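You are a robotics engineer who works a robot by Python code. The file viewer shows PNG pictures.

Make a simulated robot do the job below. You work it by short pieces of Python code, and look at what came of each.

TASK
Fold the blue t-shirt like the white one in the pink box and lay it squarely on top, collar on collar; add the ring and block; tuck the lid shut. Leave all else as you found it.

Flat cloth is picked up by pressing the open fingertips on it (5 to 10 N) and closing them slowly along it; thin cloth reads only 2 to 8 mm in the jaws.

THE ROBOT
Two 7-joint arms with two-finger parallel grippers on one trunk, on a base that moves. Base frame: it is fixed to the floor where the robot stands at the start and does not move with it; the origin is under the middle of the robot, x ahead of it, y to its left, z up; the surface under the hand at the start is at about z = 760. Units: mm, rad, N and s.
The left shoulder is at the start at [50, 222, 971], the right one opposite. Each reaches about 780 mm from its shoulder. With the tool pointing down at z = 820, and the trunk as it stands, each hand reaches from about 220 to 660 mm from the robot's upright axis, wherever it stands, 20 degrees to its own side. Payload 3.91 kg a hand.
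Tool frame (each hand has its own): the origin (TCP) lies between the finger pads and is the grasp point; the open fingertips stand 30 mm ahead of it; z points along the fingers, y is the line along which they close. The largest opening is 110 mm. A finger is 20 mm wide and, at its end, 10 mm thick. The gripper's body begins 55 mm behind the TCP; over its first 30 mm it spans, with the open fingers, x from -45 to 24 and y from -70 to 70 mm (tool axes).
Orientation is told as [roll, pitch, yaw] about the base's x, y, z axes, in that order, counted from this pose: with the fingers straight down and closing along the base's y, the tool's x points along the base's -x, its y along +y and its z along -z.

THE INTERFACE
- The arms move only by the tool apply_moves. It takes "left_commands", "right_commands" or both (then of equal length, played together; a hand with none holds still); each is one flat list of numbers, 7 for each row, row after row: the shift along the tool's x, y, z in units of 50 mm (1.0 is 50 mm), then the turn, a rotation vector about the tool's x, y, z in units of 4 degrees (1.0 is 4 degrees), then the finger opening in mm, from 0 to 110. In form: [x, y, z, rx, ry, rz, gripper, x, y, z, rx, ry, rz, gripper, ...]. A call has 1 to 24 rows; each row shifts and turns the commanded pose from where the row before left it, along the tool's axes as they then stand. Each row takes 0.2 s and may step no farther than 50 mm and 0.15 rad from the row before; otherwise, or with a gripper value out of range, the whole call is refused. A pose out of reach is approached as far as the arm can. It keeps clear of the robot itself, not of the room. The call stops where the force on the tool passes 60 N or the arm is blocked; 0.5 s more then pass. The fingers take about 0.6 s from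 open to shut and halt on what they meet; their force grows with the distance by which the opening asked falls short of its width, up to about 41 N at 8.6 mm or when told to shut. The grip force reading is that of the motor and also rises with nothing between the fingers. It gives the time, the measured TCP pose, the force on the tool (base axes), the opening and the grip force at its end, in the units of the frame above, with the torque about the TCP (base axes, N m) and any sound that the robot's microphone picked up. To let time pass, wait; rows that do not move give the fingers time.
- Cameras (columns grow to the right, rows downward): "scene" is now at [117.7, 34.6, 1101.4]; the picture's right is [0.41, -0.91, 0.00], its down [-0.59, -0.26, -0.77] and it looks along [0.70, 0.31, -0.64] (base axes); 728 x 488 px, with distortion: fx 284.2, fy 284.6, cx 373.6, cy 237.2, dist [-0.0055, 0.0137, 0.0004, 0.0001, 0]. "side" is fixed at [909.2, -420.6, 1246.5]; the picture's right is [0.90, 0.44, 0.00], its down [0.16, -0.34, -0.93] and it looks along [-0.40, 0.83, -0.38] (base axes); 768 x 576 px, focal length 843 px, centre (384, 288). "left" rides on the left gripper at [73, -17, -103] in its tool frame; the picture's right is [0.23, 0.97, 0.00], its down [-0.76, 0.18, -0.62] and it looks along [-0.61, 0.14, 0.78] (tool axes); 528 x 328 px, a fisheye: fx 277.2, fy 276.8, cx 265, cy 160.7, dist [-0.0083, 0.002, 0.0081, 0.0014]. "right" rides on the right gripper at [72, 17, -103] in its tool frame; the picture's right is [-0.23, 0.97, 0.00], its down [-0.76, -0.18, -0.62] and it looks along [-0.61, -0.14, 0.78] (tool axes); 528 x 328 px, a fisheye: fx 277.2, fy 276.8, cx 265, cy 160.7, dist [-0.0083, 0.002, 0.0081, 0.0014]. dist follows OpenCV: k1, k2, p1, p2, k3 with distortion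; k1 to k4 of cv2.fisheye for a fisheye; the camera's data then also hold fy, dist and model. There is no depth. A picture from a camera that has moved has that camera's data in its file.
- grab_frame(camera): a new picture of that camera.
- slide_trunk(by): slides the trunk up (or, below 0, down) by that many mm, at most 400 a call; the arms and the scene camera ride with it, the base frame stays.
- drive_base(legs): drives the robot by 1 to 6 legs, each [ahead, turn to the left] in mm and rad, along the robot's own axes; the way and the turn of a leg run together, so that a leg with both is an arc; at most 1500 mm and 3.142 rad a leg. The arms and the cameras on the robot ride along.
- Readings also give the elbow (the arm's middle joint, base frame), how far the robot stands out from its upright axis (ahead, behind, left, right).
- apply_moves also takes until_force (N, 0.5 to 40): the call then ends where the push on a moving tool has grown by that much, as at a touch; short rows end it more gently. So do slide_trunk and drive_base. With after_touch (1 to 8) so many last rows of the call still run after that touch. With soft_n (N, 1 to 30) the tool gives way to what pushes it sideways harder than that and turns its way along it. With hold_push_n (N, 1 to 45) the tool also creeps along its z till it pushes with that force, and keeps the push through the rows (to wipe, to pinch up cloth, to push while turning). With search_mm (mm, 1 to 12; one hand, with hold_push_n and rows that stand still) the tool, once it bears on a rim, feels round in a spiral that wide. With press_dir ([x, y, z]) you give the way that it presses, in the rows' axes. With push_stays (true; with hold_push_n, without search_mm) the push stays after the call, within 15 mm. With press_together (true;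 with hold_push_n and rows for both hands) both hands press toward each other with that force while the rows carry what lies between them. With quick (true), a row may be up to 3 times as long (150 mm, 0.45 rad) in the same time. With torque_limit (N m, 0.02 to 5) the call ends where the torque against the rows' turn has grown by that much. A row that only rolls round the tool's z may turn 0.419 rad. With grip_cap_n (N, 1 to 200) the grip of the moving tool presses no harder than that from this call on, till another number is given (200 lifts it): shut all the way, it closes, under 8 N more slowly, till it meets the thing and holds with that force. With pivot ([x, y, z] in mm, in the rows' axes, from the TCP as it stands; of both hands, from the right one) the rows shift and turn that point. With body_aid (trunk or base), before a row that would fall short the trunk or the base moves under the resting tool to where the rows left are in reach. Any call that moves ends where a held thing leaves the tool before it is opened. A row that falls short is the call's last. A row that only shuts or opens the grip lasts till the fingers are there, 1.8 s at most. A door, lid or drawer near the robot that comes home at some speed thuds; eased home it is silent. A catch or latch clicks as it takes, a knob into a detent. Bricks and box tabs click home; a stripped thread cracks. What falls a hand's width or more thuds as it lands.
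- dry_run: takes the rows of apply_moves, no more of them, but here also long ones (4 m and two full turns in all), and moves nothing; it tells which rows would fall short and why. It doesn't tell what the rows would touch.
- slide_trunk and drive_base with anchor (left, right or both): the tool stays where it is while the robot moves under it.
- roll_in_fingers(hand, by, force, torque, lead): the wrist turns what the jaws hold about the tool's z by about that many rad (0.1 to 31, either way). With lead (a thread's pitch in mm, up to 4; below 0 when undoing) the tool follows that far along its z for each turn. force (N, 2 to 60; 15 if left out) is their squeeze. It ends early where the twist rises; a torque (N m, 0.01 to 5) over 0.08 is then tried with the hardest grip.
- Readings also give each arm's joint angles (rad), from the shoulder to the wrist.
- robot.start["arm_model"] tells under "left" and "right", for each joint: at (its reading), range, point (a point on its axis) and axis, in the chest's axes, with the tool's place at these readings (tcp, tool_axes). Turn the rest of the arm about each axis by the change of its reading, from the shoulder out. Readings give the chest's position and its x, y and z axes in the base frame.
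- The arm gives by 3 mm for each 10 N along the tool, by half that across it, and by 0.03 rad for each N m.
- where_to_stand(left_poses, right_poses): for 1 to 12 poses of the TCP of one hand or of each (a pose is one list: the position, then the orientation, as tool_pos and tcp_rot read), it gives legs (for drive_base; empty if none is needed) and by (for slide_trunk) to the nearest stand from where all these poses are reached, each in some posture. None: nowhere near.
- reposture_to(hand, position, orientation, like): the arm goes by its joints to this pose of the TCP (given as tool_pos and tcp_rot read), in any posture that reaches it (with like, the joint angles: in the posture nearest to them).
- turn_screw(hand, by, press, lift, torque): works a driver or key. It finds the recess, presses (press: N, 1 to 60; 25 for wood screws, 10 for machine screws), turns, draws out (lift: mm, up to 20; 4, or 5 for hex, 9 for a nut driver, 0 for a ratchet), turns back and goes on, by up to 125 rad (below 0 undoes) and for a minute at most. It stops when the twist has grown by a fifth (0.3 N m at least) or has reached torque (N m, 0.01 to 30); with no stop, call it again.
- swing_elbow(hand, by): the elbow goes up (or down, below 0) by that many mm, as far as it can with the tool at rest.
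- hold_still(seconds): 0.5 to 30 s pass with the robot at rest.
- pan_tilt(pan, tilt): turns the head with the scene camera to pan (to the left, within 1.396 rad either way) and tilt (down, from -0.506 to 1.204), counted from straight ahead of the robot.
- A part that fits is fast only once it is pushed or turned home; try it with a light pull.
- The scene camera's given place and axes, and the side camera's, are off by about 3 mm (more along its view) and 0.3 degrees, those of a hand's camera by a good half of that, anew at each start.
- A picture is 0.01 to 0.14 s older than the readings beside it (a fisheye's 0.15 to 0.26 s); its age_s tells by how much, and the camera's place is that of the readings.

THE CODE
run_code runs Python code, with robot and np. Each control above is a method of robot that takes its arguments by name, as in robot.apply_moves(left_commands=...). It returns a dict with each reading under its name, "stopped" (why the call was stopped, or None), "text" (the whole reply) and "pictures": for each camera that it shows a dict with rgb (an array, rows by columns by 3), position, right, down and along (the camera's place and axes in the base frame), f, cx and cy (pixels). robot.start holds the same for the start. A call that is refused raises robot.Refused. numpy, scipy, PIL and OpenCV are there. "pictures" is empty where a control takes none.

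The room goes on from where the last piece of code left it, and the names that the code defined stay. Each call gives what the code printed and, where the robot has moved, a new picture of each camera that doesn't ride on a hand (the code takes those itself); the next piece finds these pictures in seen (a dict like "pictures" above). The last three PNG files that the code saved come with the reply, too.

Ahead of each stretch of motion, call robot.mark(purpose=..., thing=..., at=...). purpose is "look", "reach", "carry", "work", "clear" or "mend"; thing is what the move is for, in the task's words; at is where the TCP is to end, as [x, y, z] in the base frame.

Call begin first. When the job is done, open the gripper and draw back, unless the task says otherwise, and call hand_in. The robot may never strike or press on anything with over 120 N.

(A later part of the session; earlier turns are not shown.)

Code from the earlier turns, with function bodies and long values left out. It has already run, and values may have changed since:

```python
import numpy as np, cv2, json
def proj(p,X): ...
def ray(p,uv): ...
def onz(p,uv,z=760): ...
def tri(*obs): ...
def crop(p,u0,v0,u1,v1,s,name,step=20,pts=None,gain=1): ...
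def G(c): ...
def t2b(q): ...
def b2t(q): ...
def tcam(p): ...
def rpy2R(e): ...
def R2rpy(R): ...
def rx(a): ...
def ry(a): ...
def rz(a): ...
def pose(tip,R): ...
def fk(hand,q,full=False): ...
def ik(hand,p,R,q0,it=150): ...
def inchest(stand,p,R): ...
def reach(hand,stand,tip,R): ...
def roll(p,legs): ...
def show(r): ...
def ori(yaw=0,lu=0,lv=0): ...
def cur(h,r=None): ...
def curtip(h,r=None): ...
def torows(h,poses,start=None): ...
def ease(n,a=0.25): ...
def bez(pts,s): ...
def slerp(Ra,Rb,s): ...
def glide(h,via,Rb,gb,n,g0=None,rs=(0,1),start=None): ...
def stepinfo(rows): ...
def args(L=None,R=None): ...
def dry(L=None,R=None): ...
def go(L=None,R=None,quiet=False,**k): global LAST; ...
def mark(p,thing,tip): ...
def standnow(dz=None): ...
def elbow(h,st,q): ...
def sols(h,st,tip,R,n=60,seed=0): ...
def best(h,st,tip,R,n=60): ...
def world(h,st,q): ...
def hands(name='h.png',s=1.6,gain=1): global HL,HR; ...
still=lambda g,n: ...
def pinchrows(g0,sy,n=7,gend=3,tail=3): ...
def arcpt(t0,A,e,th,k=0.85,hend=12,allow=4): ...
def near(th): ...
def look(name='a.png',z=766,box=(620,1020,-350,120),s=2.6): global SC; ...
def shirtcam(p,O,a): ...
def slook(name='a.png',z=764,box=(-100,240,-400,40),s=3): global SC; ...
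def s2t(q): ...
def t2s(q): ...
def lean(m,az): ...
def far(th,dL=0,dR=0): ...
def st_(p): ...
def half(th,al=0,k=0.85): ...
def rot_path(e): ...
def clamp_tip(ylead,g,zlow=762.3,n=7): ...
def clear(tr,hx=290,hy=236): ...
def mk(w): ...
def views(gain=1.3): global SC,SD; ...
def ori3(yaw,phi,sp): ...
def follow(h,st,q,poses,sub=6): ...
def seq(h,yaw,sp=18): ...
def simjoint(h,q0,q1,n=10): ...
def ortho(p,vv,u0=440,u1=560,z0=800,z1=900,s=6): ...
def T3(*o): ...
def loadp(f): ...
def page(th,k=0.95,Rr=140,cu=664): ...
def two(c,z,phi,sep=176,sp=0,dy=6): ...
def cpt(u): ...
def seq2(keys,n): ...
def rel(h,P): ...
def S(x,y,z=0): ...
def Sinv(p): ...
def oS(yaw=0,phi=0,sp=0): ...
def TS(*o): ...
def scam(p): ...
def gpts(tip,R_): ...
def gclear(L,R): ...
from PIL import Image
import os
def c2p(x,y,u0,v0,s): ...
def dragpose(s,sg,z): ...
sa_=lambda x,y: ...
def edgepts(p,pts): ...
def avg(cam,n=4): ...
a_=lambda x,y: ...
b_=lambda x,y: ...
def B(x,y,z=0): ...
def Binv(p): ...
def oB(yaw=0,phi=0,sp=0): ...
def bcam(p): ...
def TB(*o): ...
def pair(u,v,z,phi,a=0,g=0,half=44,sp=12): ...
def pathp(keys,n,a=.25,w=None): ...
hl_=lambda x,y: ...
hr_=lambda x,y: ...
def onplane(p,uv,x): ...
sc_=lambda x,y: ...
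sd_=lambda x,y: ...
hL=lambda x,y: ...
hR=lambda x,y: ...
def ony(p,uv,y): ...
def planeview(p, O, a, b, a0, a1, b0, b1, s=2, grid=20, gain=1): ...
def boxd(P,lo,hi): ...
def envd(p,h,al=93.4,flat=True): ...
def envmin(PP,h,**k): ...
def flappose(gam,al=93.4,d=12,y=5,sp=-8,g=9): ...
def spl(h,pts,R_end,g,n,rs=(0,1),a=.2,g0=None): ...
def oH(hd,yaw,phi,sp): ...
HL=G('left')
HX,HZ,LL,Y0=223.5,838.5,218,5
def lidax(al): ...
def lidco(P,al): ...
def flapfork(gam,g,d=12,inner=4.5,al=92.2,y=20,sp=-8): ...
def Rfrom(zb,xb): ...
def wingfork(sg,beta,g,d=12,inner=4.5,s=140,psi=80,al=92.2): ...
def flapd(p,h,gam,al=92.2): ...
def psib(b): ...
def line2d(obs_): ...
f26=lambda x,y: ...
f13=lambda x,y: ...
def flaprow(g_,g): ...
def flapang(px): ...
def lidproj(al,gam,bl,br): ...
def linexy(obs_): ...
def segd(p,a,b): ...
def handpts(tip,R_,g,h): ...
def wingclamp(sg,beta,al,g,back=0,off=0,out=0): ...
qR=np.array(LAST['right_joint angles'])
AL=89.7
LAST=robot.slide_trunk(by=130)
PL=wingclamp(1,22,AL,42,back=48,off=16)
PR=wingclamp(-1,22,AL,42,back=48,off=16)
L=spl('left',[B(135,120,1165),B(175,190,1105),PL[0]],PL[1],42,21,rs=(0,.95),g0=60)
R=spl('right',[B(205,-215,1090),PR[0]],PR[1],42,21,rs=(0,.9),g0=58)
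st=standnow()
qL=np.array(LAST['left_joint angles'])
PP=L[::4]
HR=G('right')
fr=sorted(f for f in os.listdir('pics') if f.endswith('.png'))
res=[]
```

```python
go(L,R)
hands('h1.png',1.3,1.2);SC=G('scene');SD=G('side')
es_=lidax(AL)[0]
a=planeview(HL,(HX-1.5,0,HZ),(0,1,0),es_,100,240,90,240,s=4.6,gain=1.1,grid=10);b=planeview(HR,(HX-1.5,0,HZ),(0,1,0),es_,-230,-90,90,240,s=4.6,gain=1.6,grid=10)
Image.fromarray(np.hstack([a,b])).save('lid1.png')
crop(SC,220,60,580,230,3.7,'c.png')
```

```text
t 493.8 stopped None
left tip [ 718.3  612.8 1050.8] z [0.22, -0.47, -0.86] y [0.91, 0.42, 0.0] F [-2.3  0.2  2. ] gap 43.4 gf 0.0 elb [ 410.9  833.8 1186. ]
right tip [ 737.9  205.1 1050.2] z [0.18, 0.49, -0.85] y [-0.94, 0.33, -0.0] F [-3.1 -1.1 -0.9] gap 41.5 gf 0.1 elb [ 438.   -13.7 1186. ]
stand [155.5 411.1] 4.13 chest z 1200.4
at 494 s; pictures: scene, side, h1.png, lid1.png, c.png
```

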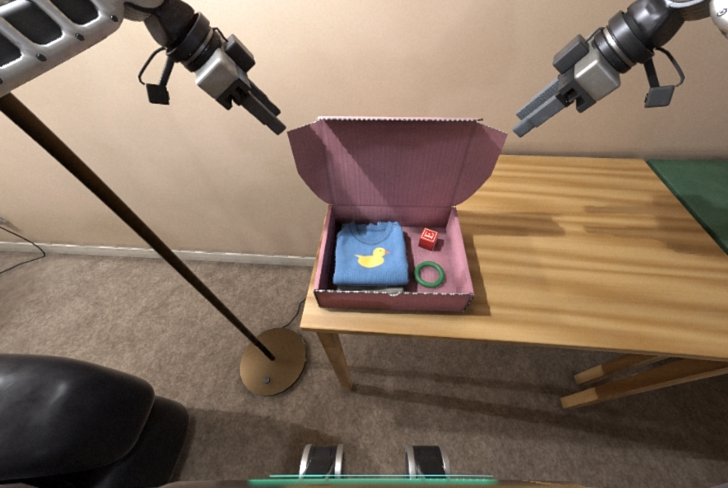

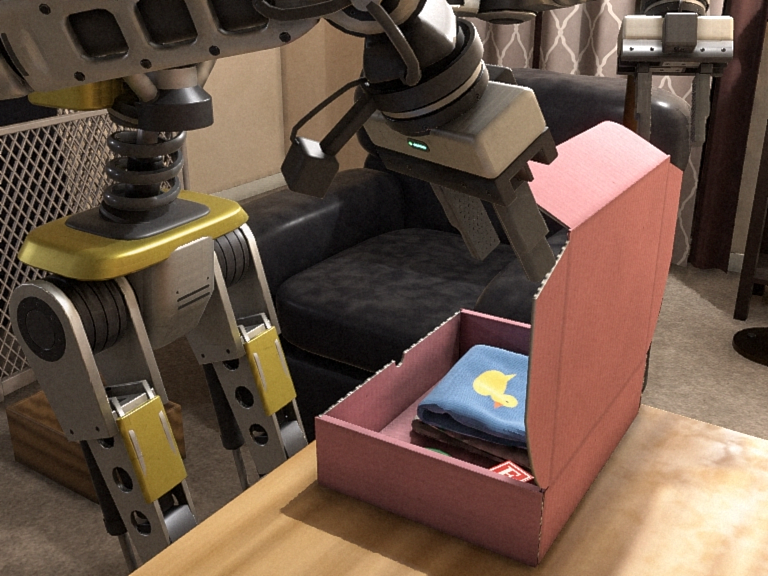

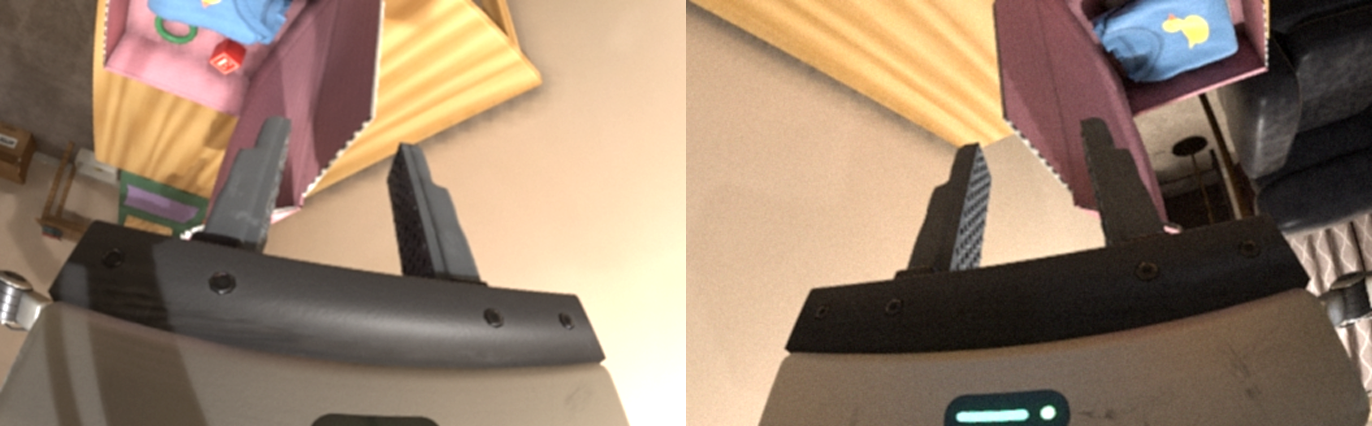

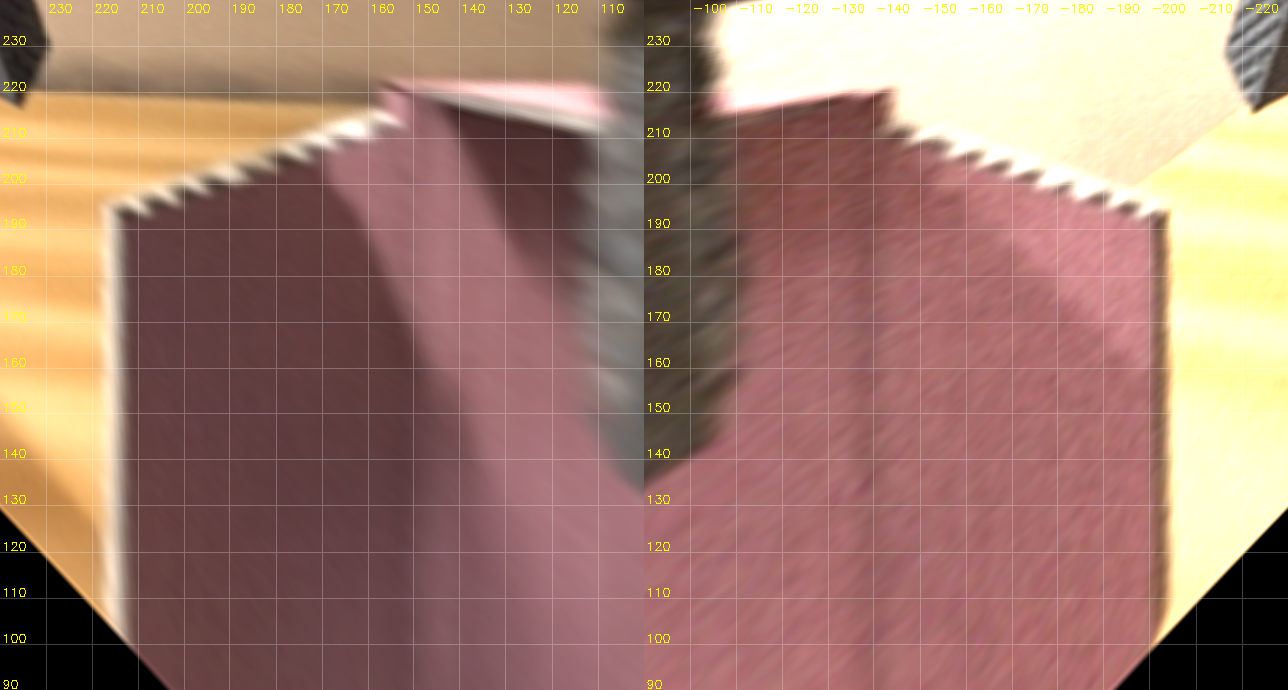

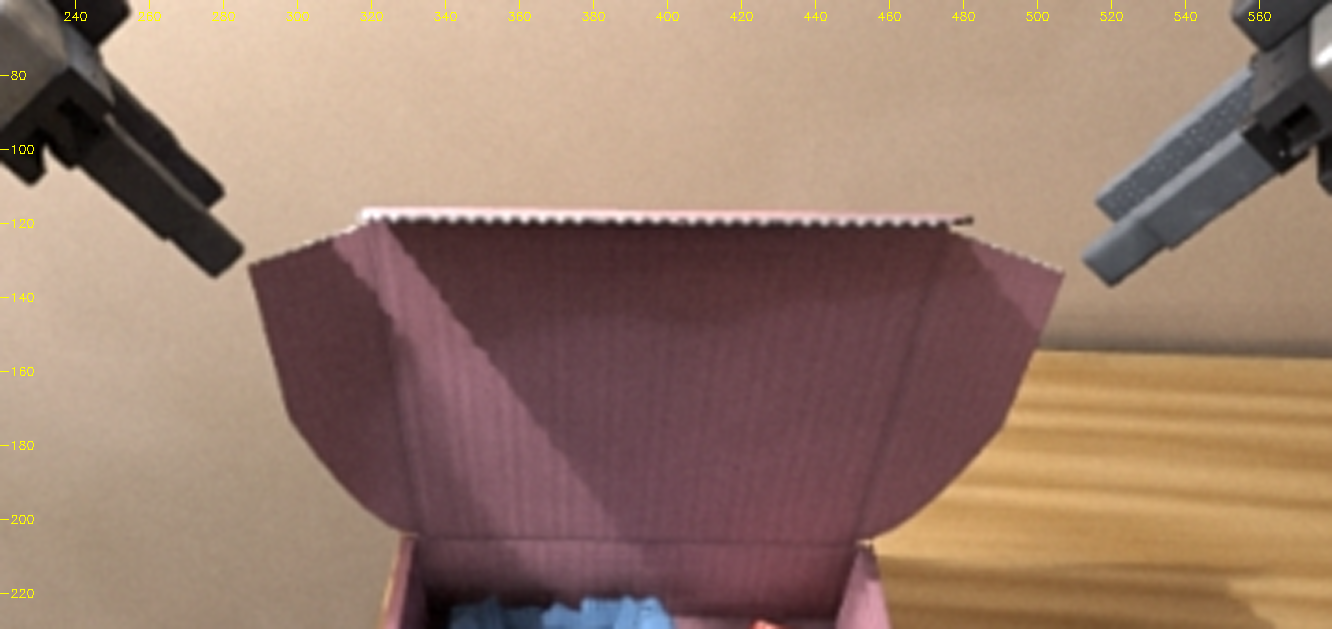

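```python
hL=lambda x,y:(HL,c2p(x,y,0,0,1.3)); hR=lambda x,y:(HR,c2p(x-686.4,y,0,0,1.3)); sc_=lambda x,y:(SC,c2p(x,y,220,60,3.7))
def pv2px(p,a,b,al): # planeview coordinates -> pixel
    return tuple(proj(bcam(p),[np.array([HX-1.5,a,HZ])+b*lidax(al)[0]])[0])
wl=(HL,pv2px(HL,215.5,195,AL));wr=(HR,pv2px(HR,-203,193.5,AL))
print('L tip',TB(wl,sc_(247,266)),TB(wl,sc_(247,266),(SD,(682.3,171.5))))
print('R tip',TB(wr,sc_(1065,272)),TB(wr,sc_(1065,272),(SD,(534.6,297.5))))
print('FR',TB(hL(104,66),(SC,(474,293.5)),(SD,c2p(52,492,300,280,3.6))))
print('FL',TB(hR(1268,70),(SC,(314,290)),(SD,c2p(576,100,300,280,3.6))))
# fingertips as seen by the scene camera, for its offset
for h,px in(('left',(230,264)),('right',(1098,272))):
    p,R_=cur(h);g=LAST[h+'_finger_gap'];c=[p+30*R_[:,2]+s*(g/2+10)*R_[:,1] for s in(-1,1)];print(h,np.round(proj(SC,c),1),np.round(c2p(*px,220,60,3.7),1))
```

```text
L tip (array([ 227.6,  206.1, 1026.1]), [0.7, 0.7]) (array([ 226.6,  205.8, 1026. ]), [0.8, 1.3, 1.5])
R tip (array([ 226.2, -196.2, 1027.8]), [1.6, 1.6]) (array([ 225.7, -196.7, 1027.5]), [0.9, 2.3, 1.4])
FR (array([  -0.8, -142.5,  835.8]), [5.6, 6.4, 3.2])
FL (array([  4.5, 150.4, 839.4]), [3.7, 1.6, 4.4])
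left [[282.2 133.2]
 [276.2 114.7]] [281.7 130.9]
right [[518.1 118. ]
 [514.1 136.1]] [516.3 133. ]
at 494 s; pictures: none, as the robot has not moved
```

```python
AL=90.9;Y0=4.8;YC={1:Y0+136.5,-1:Y0-136.5}
rows=[(48*(1-k),42,16) for k in ease(6,.35)]+[(0,32,12),(0,22,7.5),(0,12,3.5),(0,1,0)]
def mk(sg): return [wingclamp(sg,22,AL,g,back=b,off=o) for b,g,o in rows]
L,R=mk(1),mk(-1);dry(L,R)
go(L[:6],R[:6],quiet=True)
hands('h0.png',1.3,1.2)
show(LAST)
```

```text
{'left_commands': (np.float64(12.3), np.float64(0.021)), 'right_commands': (np.float64(12.3), np.float64(0.024))}
every row is in reach
t 495.2 stopped None
left tip [ 732.8  591.1 1008.7] z [0.21, -0.47, -0.86] y [0.91, 0.42, -0.01] F [-1.6  0.2  1. ] gap 43.4 gf 0.0 elb [ 426.1  813.9 1168. ]
right tip [ 750.5  227.8 1008.9] z [0.15, 0.48, -0.86] y [-0.95, 0.32, 0.01] F [-3.1 -1.1  0.9] gap 41.5 gf 0.1 elb [ 454.2    6.  1170. ]
stand [155.5 411.1] 4.13 chest z 1200.4
at 495 s; pictures: scene, side, h0.png
```

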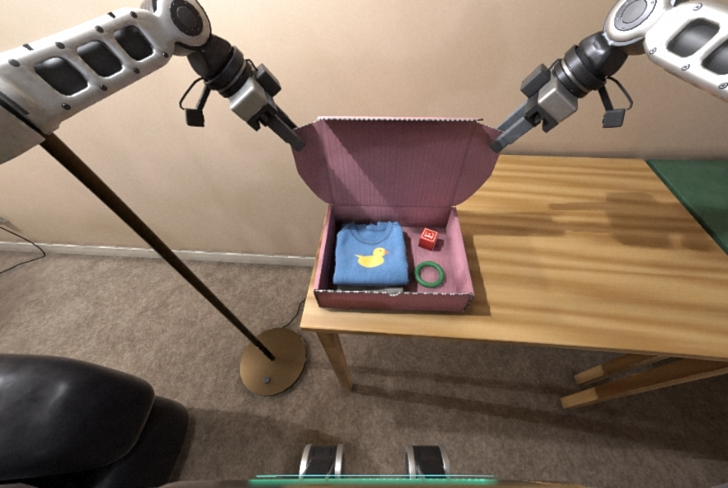

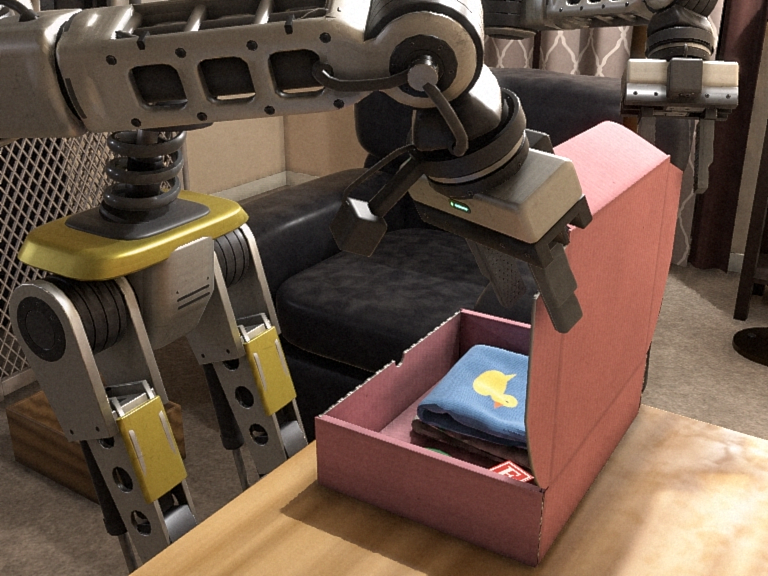

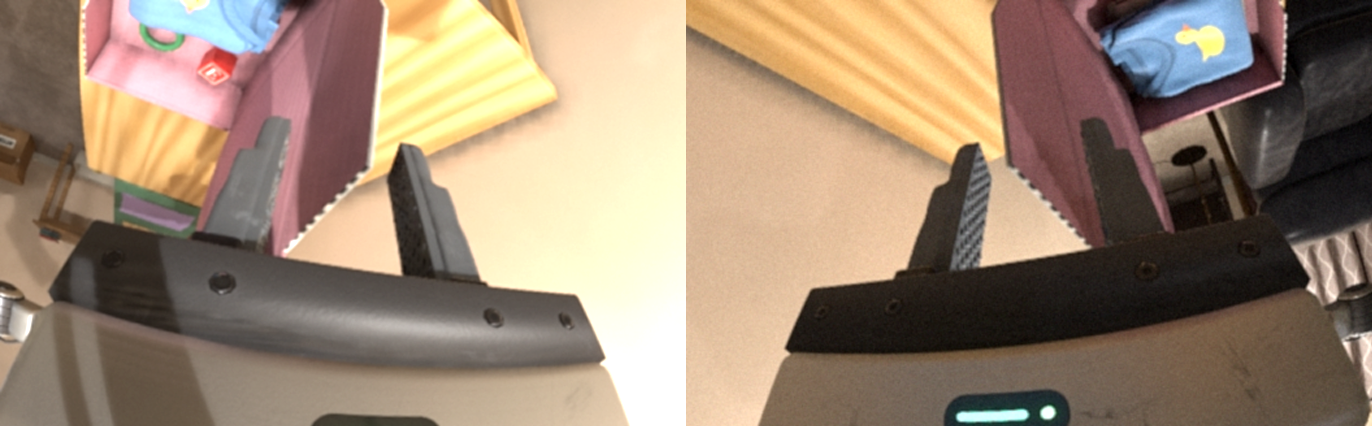

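```python
rows=[(0,32,12),(0,22,7.5),(0,12,3.5),(0,1,0.3),(0,1,0),(0,1,0)]
L,R=mk(1),mk(-1)
go(L,R,grip_cap_n=15)
hands('h0.png',1.3,1.2);SC=G('scene');crop(SC,220,60,580,230,3.7,'c.png')
```

```text
t 496.9 stopped None
left tip [ 717.7  583.4 1008.7] z [0.2, -0.46, -0.86] y [0.91, 0.42, -0.01] F [0.6 0.7 1.2] gap 19.4 gf 0.6 elb [ 419.9  821.  1166.9]
right tip [ 735.3  232.8 1008.9] z [0.16, 0.49, -0.86] y [-0.94, 0.34, 0.01] F [-1.1 -1.9 -1.5] gap 17.5 gf 0.0 elb [ 443.7   -4.7 1168. ]
stand [155.5 411.1] 4.13 chest z 1200.4
at 498 s; pictures: scene, side, h0.png, c.png
```

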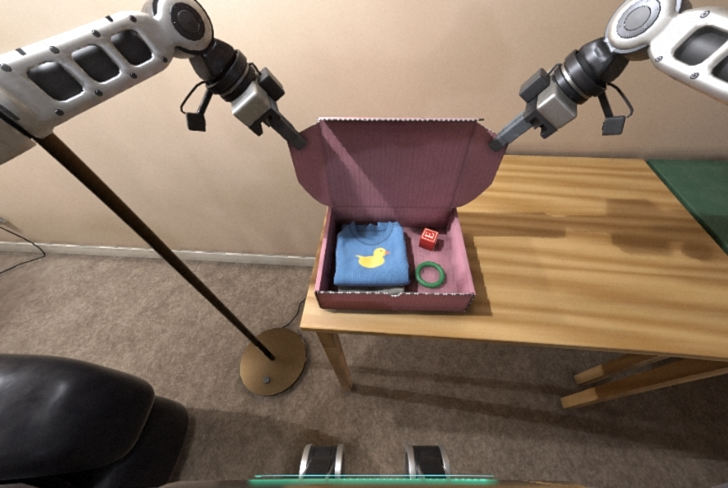

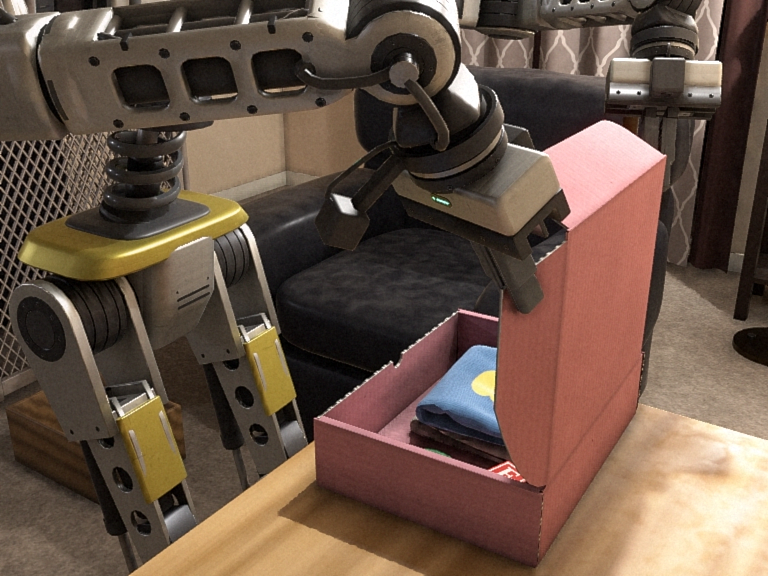

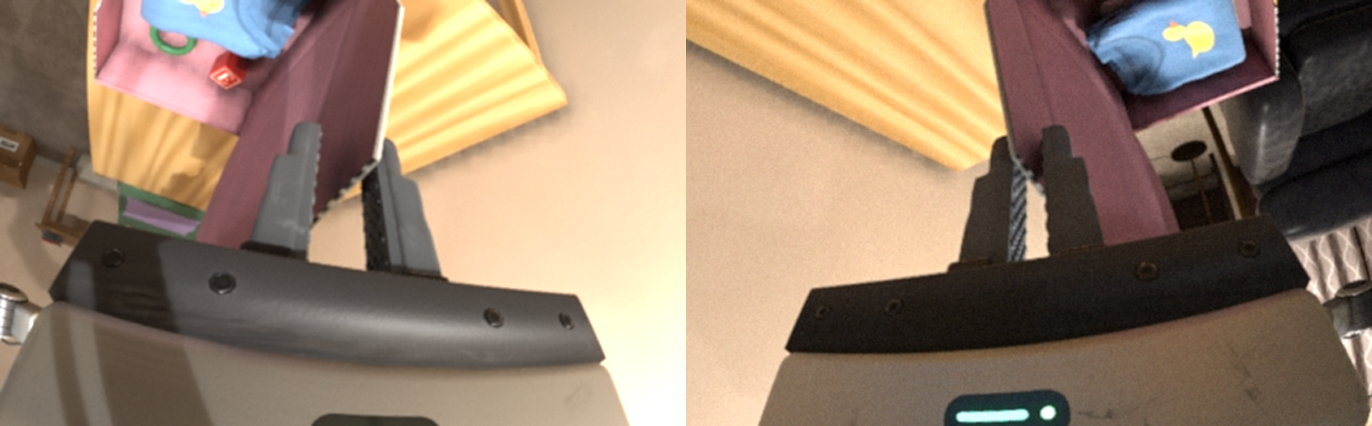

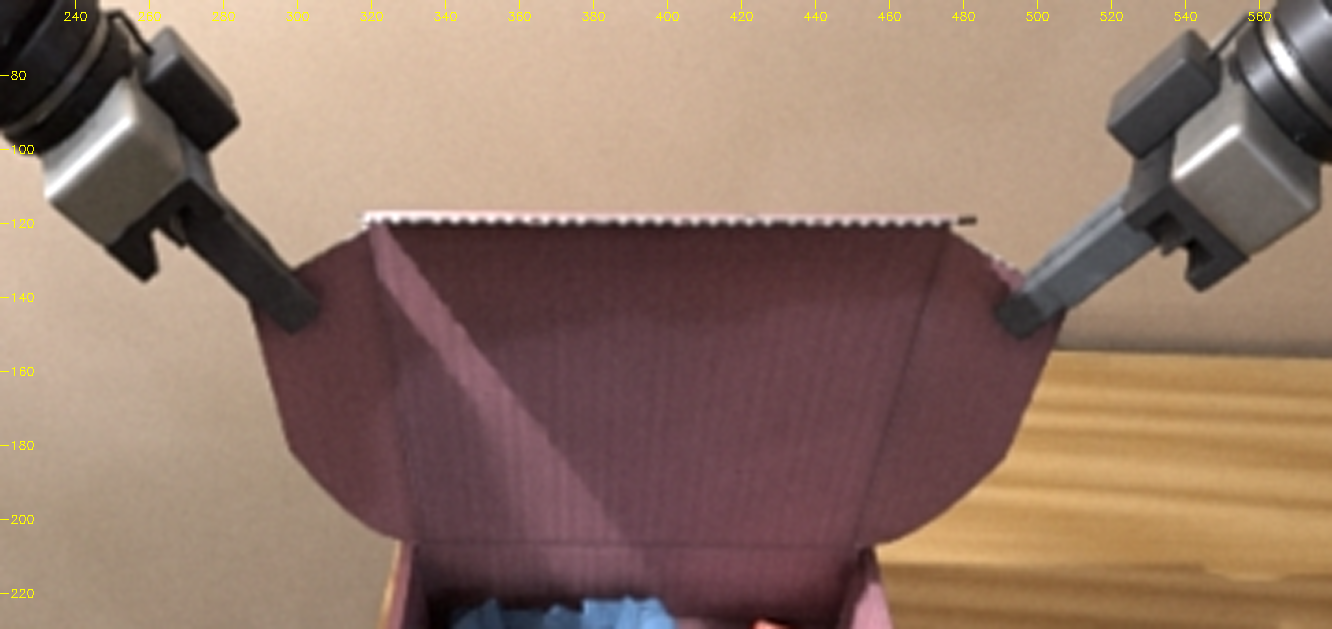

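```python
LAST=robot.hold_still(seconds=0.5);show(LAST)
hands('h0.png',1.3,1.2);SC=G('scene');crop(SC,220,60,580,230,3.7,'c.png')
```

```text
t 498.7 stopped None
left tip [ 717.6  581.7 1009.3] z [0.2, -0.47, -0.86] y [0.91, 0.4, -0.01] F [-0.7 -3.4  1.3] gap 2.2 gf 21.7 elb [ 421.1  820.2 1167. ]
right tip [ 735.1  234.9 1009.6] z [0.16, 0.49, -0.86] y [-0.94, 0.33, 0.01] F [-1.4  2.8  1.1] gap 2.4 gf 17.3 elb [ 444.7   -4.6 1168. ]
stand [155.5 411.1] 4.13 chest z 1200.4
at 499 s; pictures: scene, side, h0.png, c.png
```

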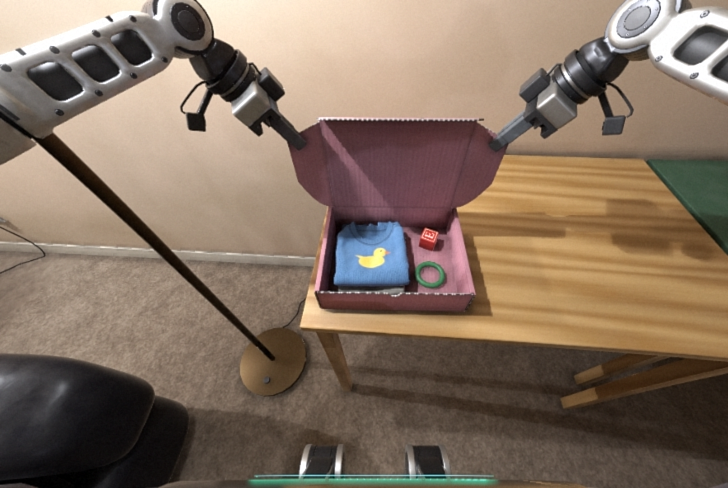

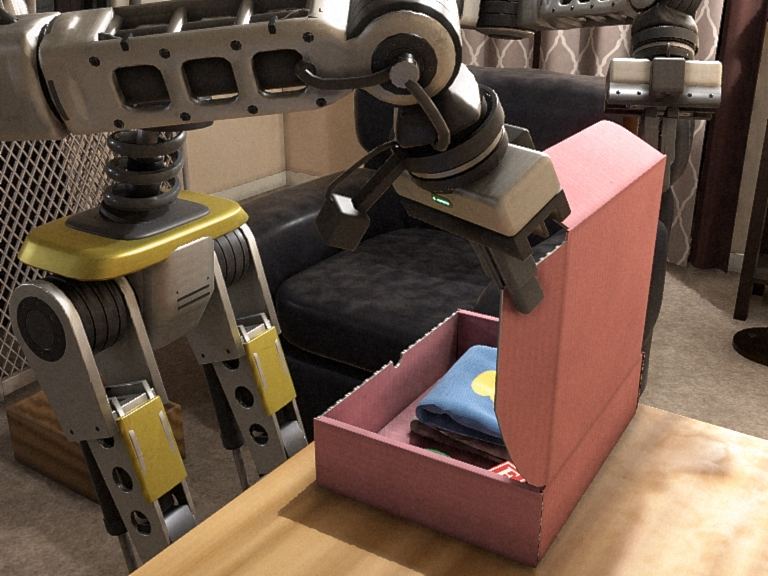

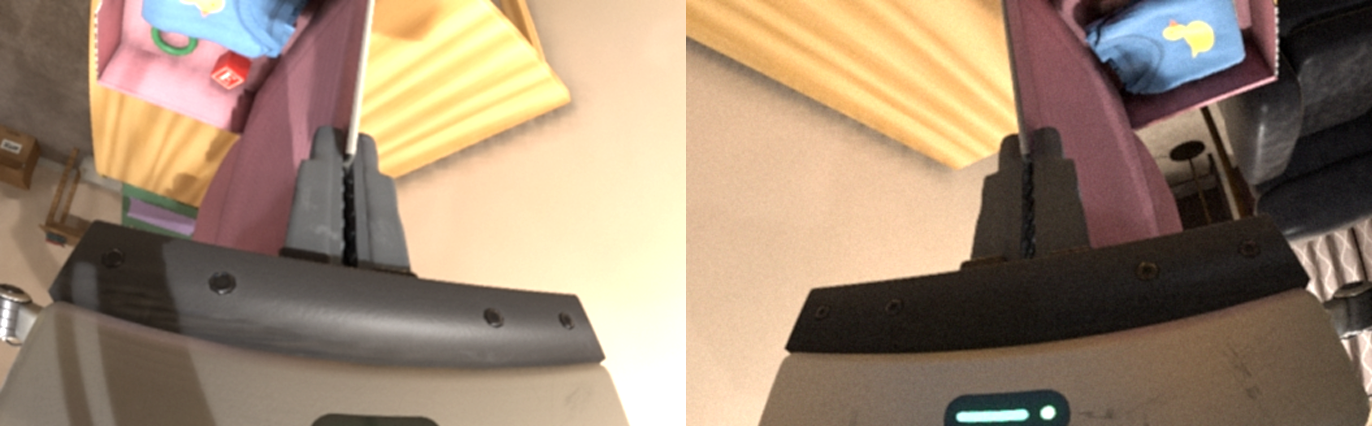

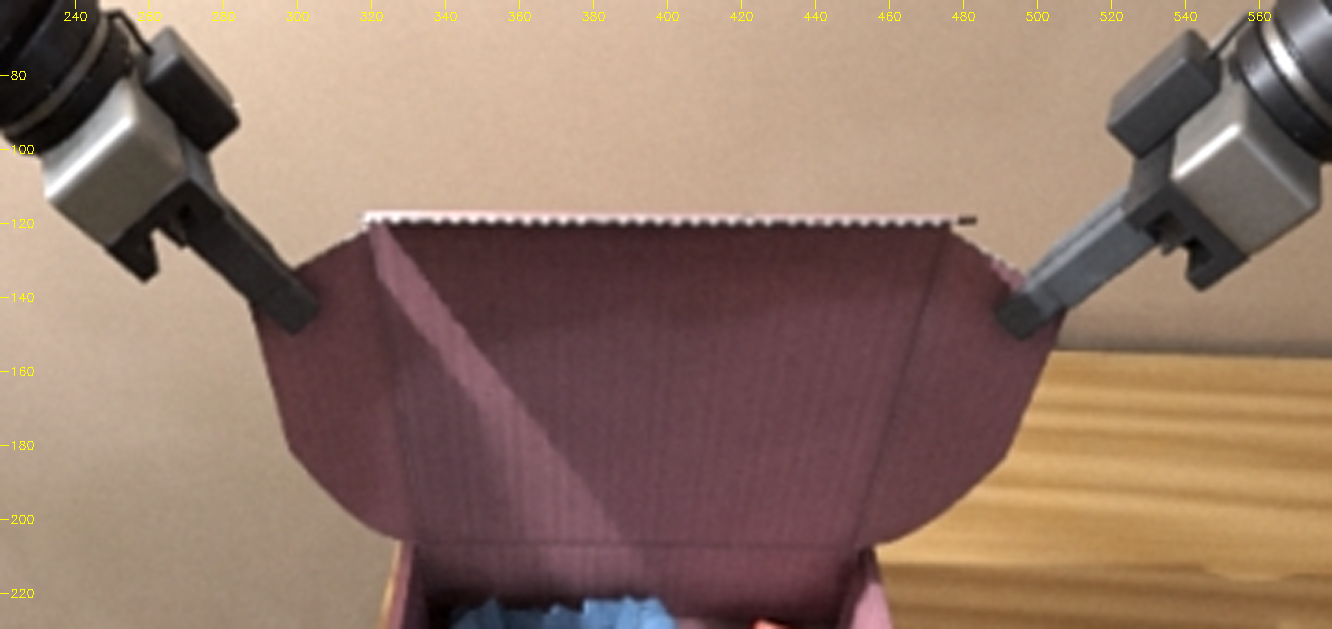

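```python
for sg,h in((1,'left'),(-1,'right')):
    p=wingclamp(sg,22,AL,1);print(h,np.round(Binv(curtip(h))-Binv(p[0]),1))
print(LAST['text'])
```

```text
left [-0.4 -2.   0.6]
right [0.2 1.5 0.9]
time_s: 498.7
left_tool_pos: [792.7, 482.6, 1035.2]
left_tcp_rot: [-0.01, -0.532, -1.299]
left_wrist_force: [-1.2, -3.3, 1.3]
left_mean force: [-1.18, -3.33, 1.13]
left_wrist_torque: [0.01, -0.09, -0.23]
left_finger_gap: 2.2
left_grasp_force: 21.7
left_joint angles: [1.415, 0.665, -1.316, 1.323, 1.723, -1.257, -0.621]
left_elbow: [539.0, 748.0, 1167.0]
right_tool_pos: [755.0, 108.5, 1035.3]
right_tcp_rot: [0.012, -0.543, 1.08]
right_wrist_force: [-1.0, 3.0, 1.1]
right_mean force: [-1.17, 2.87, 1.06]
right_wrist_torque: [0.15, -0.71, 0.19]
right_finger_gap: 2.4
right_grasp_force: 17.3
right_joint angles: [1.391, 0.85, -1.29, 1.347, 1.782, -1.276, -0.724]
right_elbow: [439.0, -71.0, 1168.0]
trunk travel left (down, up): [-442.0, 40.0]
robot x, y, heading: [215.2, 383.2, -0.078]
stands out: [620.0, 290.0, 460.0, 500.0]
chest position: [215.2, 381.5, 1200.4]
chest axes: [[0.9969, -0.0785, 0.0001], [0.0785, 0.9969, 0.0], [-0.0001, 0.0, 1.0]]
head pan, tilt: [-0.002, 0.901]
at 499 s; pictures: none, as the robot has not moved
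```

```python
CL,CR=wingclamp(1,22,AL,1),wingclamp(-1,22,AL,1)
def gom(L,R,**k):
    global LAST,CL,CR
    kw=dict(left_commands=torows('left',L,st_(CL)),right_commands=torows('right',R,st_(CR)))
    print({n:stepinfo(v) for n,v in kw.items()})
    if k.pop('dry',False): print(robot.dry_run(**kw)['text']);return
    LAST=robot.apply_moves(**kw,**k);show(LAST)
    if LAST['stopped']: CL,CR=[(curtip(h),cur(h)[1],0) for h in('left','right')]
    else: CL,CR=L[-1],R[-1]
W0=39.8
e=ease(16,.25)
L=[wingclamp(1,22+72*k,AL-(AL-74)*k**2,1) for k in e];R=[wingclamp(-1,22+72*k,AL-(AL-74)*k**2,1) for k in e]
print([round(flapd(p,'left',63,AL-(AL-74)*k**2)) for p,k in zip(L,e)])
gom(L,R,dry=True)
```

```text
[31, 29, 26, 23, 20, 17, 15, 14, 11, 10, 10, 8, 7, 6, 4, 4]
{'left_commands': (np.float64(10.6), np.float64(0.112)), 'right_commands': (np.float64(10.6), np.float64(0.112))}
every row is in reach
at 499 s; pictures: scene, side
```

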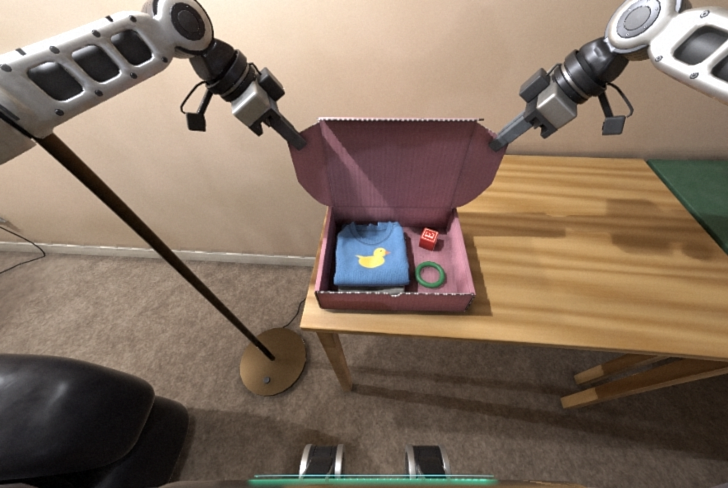

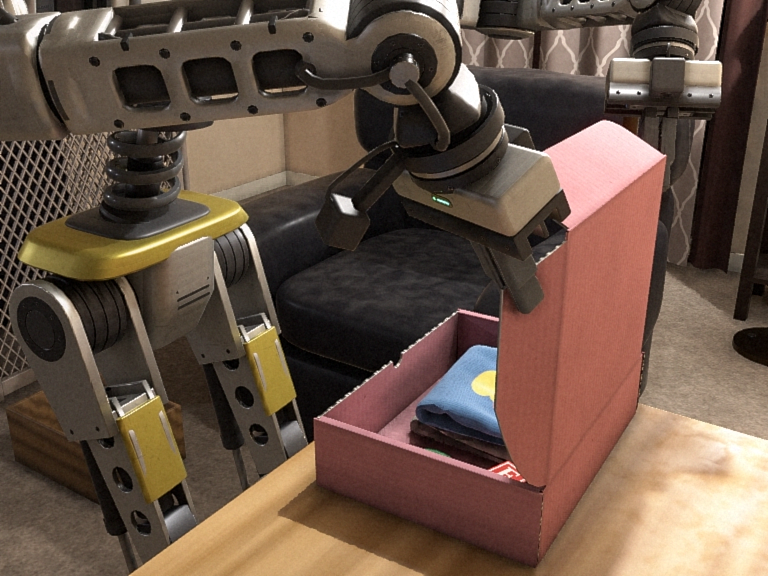

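```python
mark('work','lid',wingclamp(1,94,30,1)[0])
gom(L,R)
hands('h0.png',1.3,1.3);SC=G('scene');SD=G('side');crop(SC,270,90,520,330,4.2,'c.png',gain=1.2);crop(SD,300,150,700,576,2.5,'s.png',gain=1.1)
```

```text
{'left_commands': (np.float64(10.6), np.float64(0.112)), 'right_commands': (np.float64(10.6), np.float64(0.112))}
t 502.1 stopped None
left tip [647.4 539.2 992.1] z [0.73, 0.07, -0.68] y [-0.11, 0.99, -0.01] F [-1.3  1.9  3.2] gap 2.0 gf 21.6 elb [ 426.3  805.8 1139. ]
right tip [660.9 271.1 992.3] z [0.73, -0.0, -0.68] y [0.02, 1.0, 0.02] F [-1.  -2.3  1.2] gap 2.2 gf 17.6 elb [ 434.3   -9.2 1143. ]
stand [155.5 411.2] 4.13 chest z 1200.5
at 502 s; pictures: scene, side, h0.png, c.png, s.png
```

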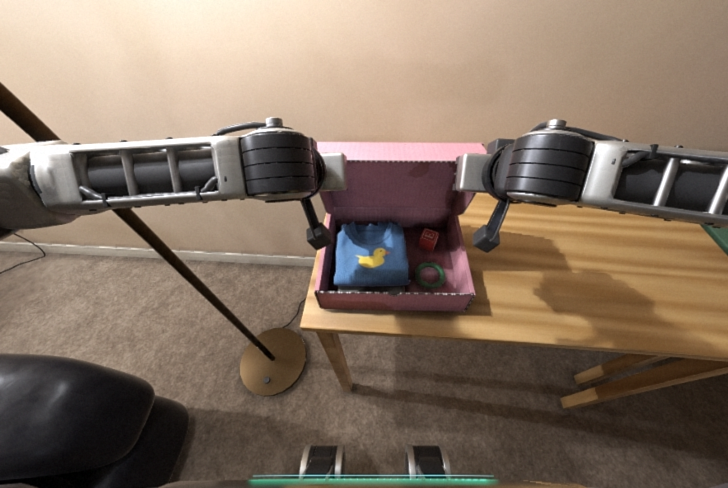

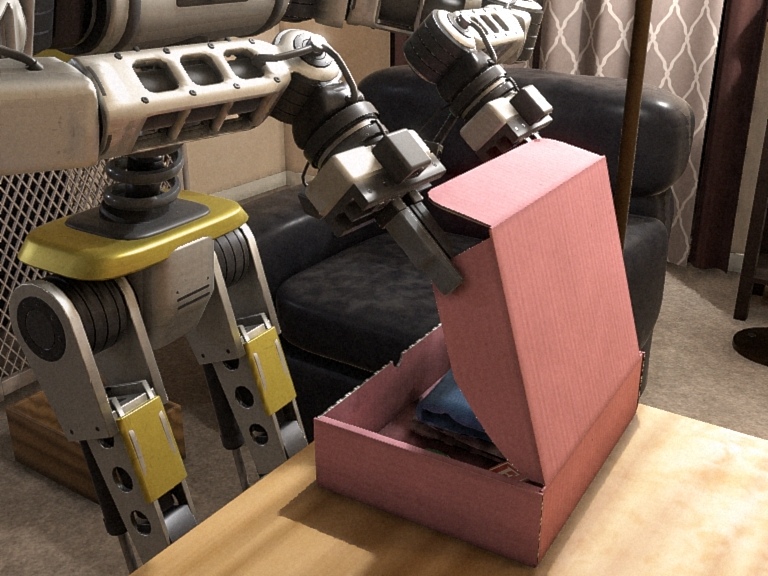

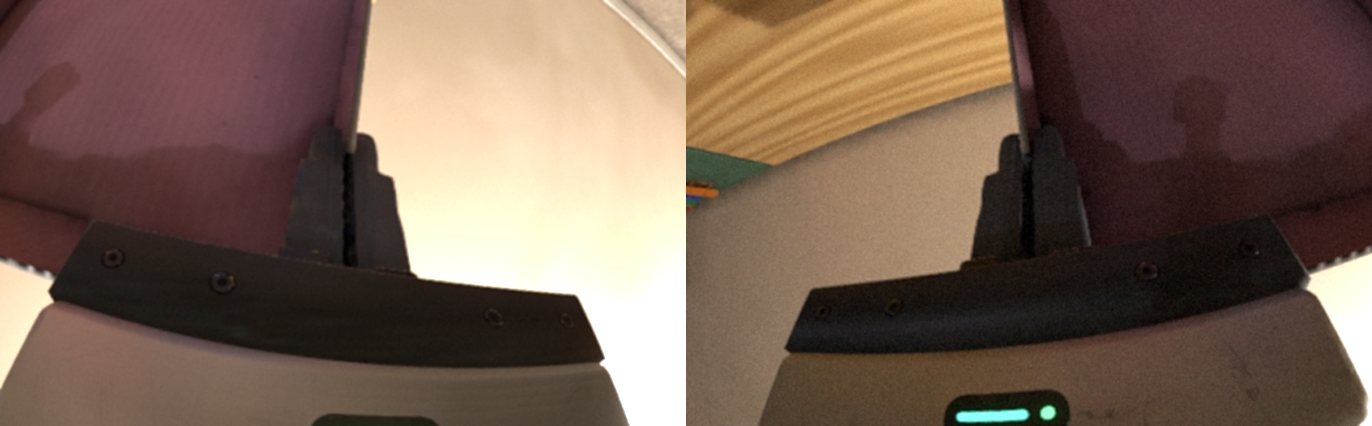

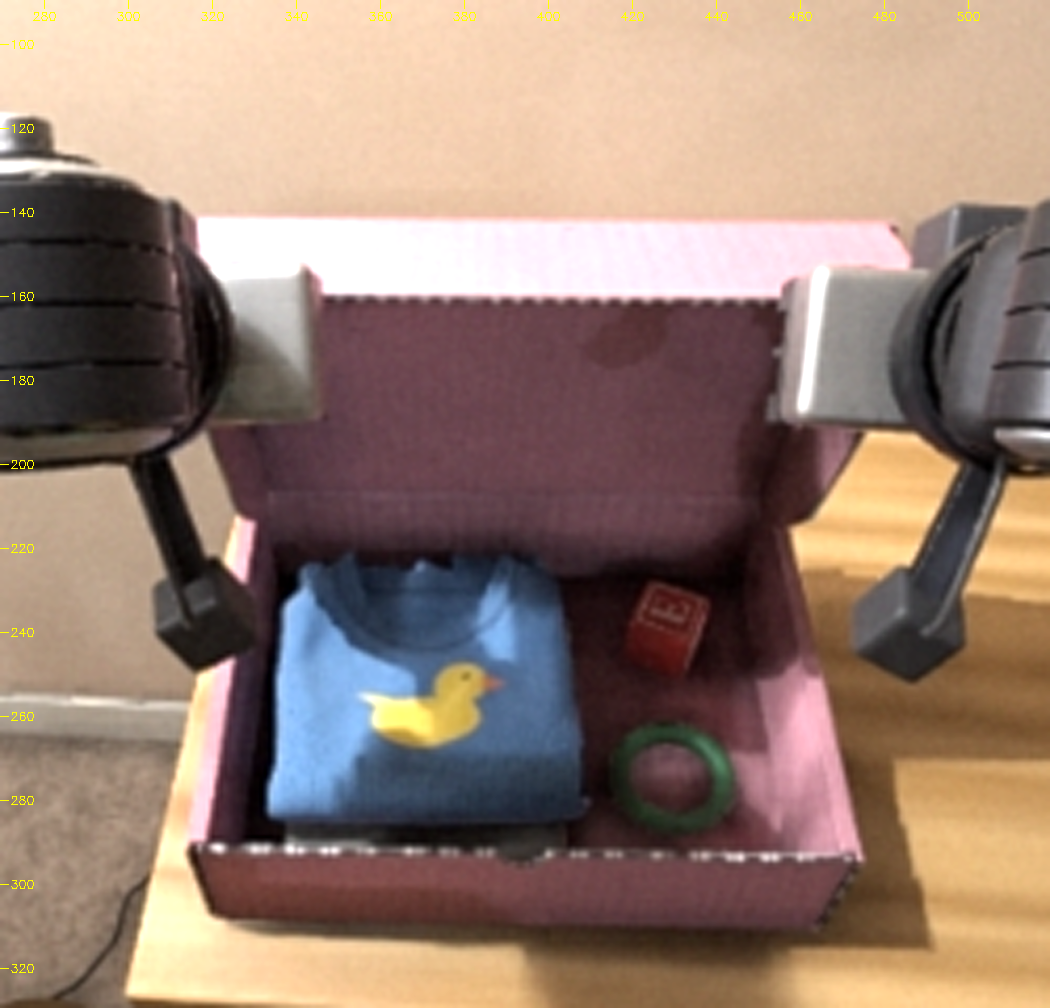

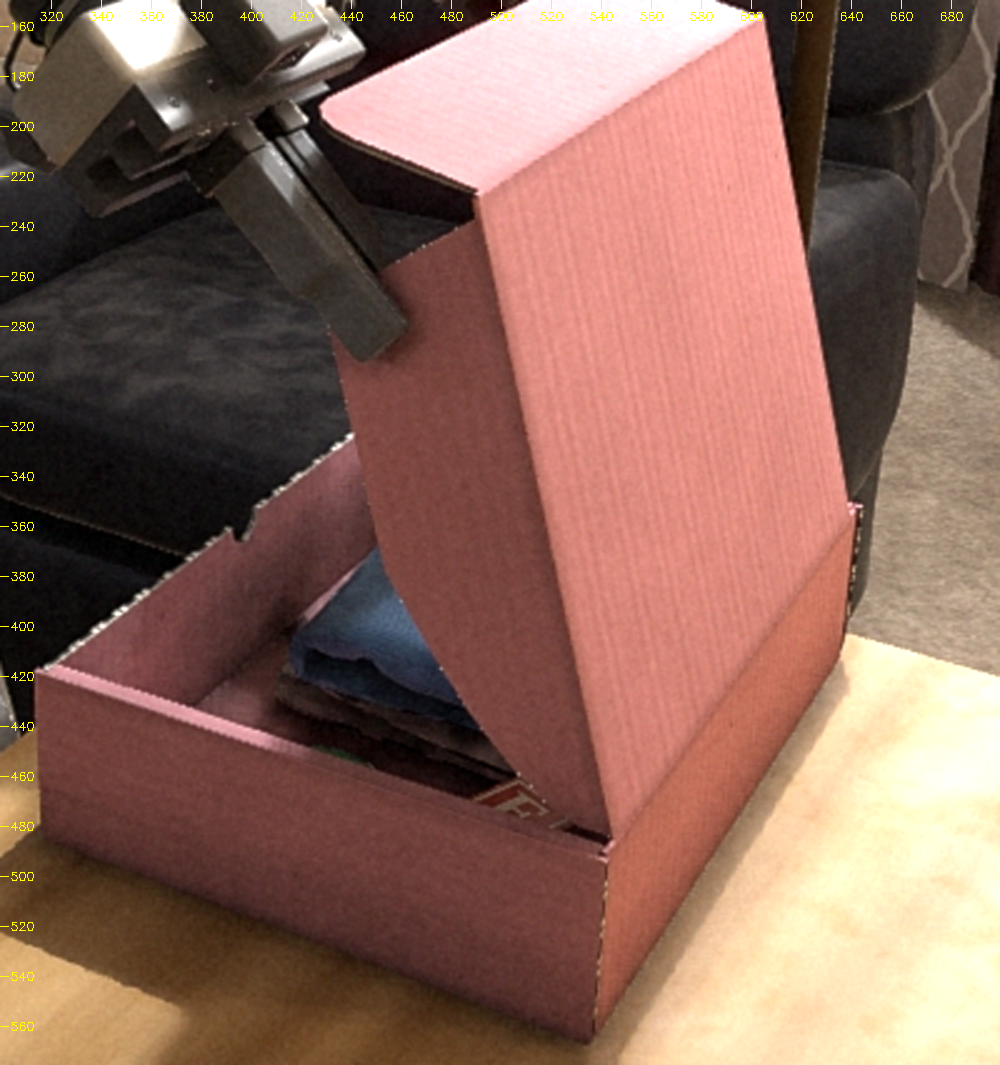

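```python
als=74-(74-45)*ease(11,.3)
L=[wingclamp(1,94,a,1) for a in als];R=[wingclamp(-1,94,a,1) for a in als]
gom(L,R,dry=True)
gom(L,R)
hands('h0.png',1.3,1.3);SC=G('scene');SD=G('side');crop(SC,270,120,520,360,4.2,'c.png',gain=1.2);crop(SD,260,180,700,576,2.5,'s.png',gain=1.1)
```

```text
{'left_commands': (np.float64(13.4), np.float64(0.066)), 'right_commands': (np.float64(13.4), np.float64(0.066))}
every row is in reach
{'left_commands': (np.float64(13.4), np.float64(0.066)), 'right_commands': (np.float64(13.4), np.float64(0.066))}
t 504.7 stopped None
left tip [584.1 536.4 931.6] z [0.97, 0.08, -0.25] y [-0.1, 0.99, -0.05] F [-2.8  0.8  3.2] gap 2.0 gf 22.0 elb [ 400.6  794.8 1064. ]
right tip [597.6 268.7 931.5] z [0.97, 0.01, -0.24] y [0.01, 1.0, 0.06] F [-0.6 -1.2  1.1] gap 2.2 gf 17.4 elb [ 395.9   -9.9 1067. ]
stand [155.5 411.2] 4.13 chest z 1201.2
at 505 s; pictures: scene, side, h0.png, c.png, s.png
```

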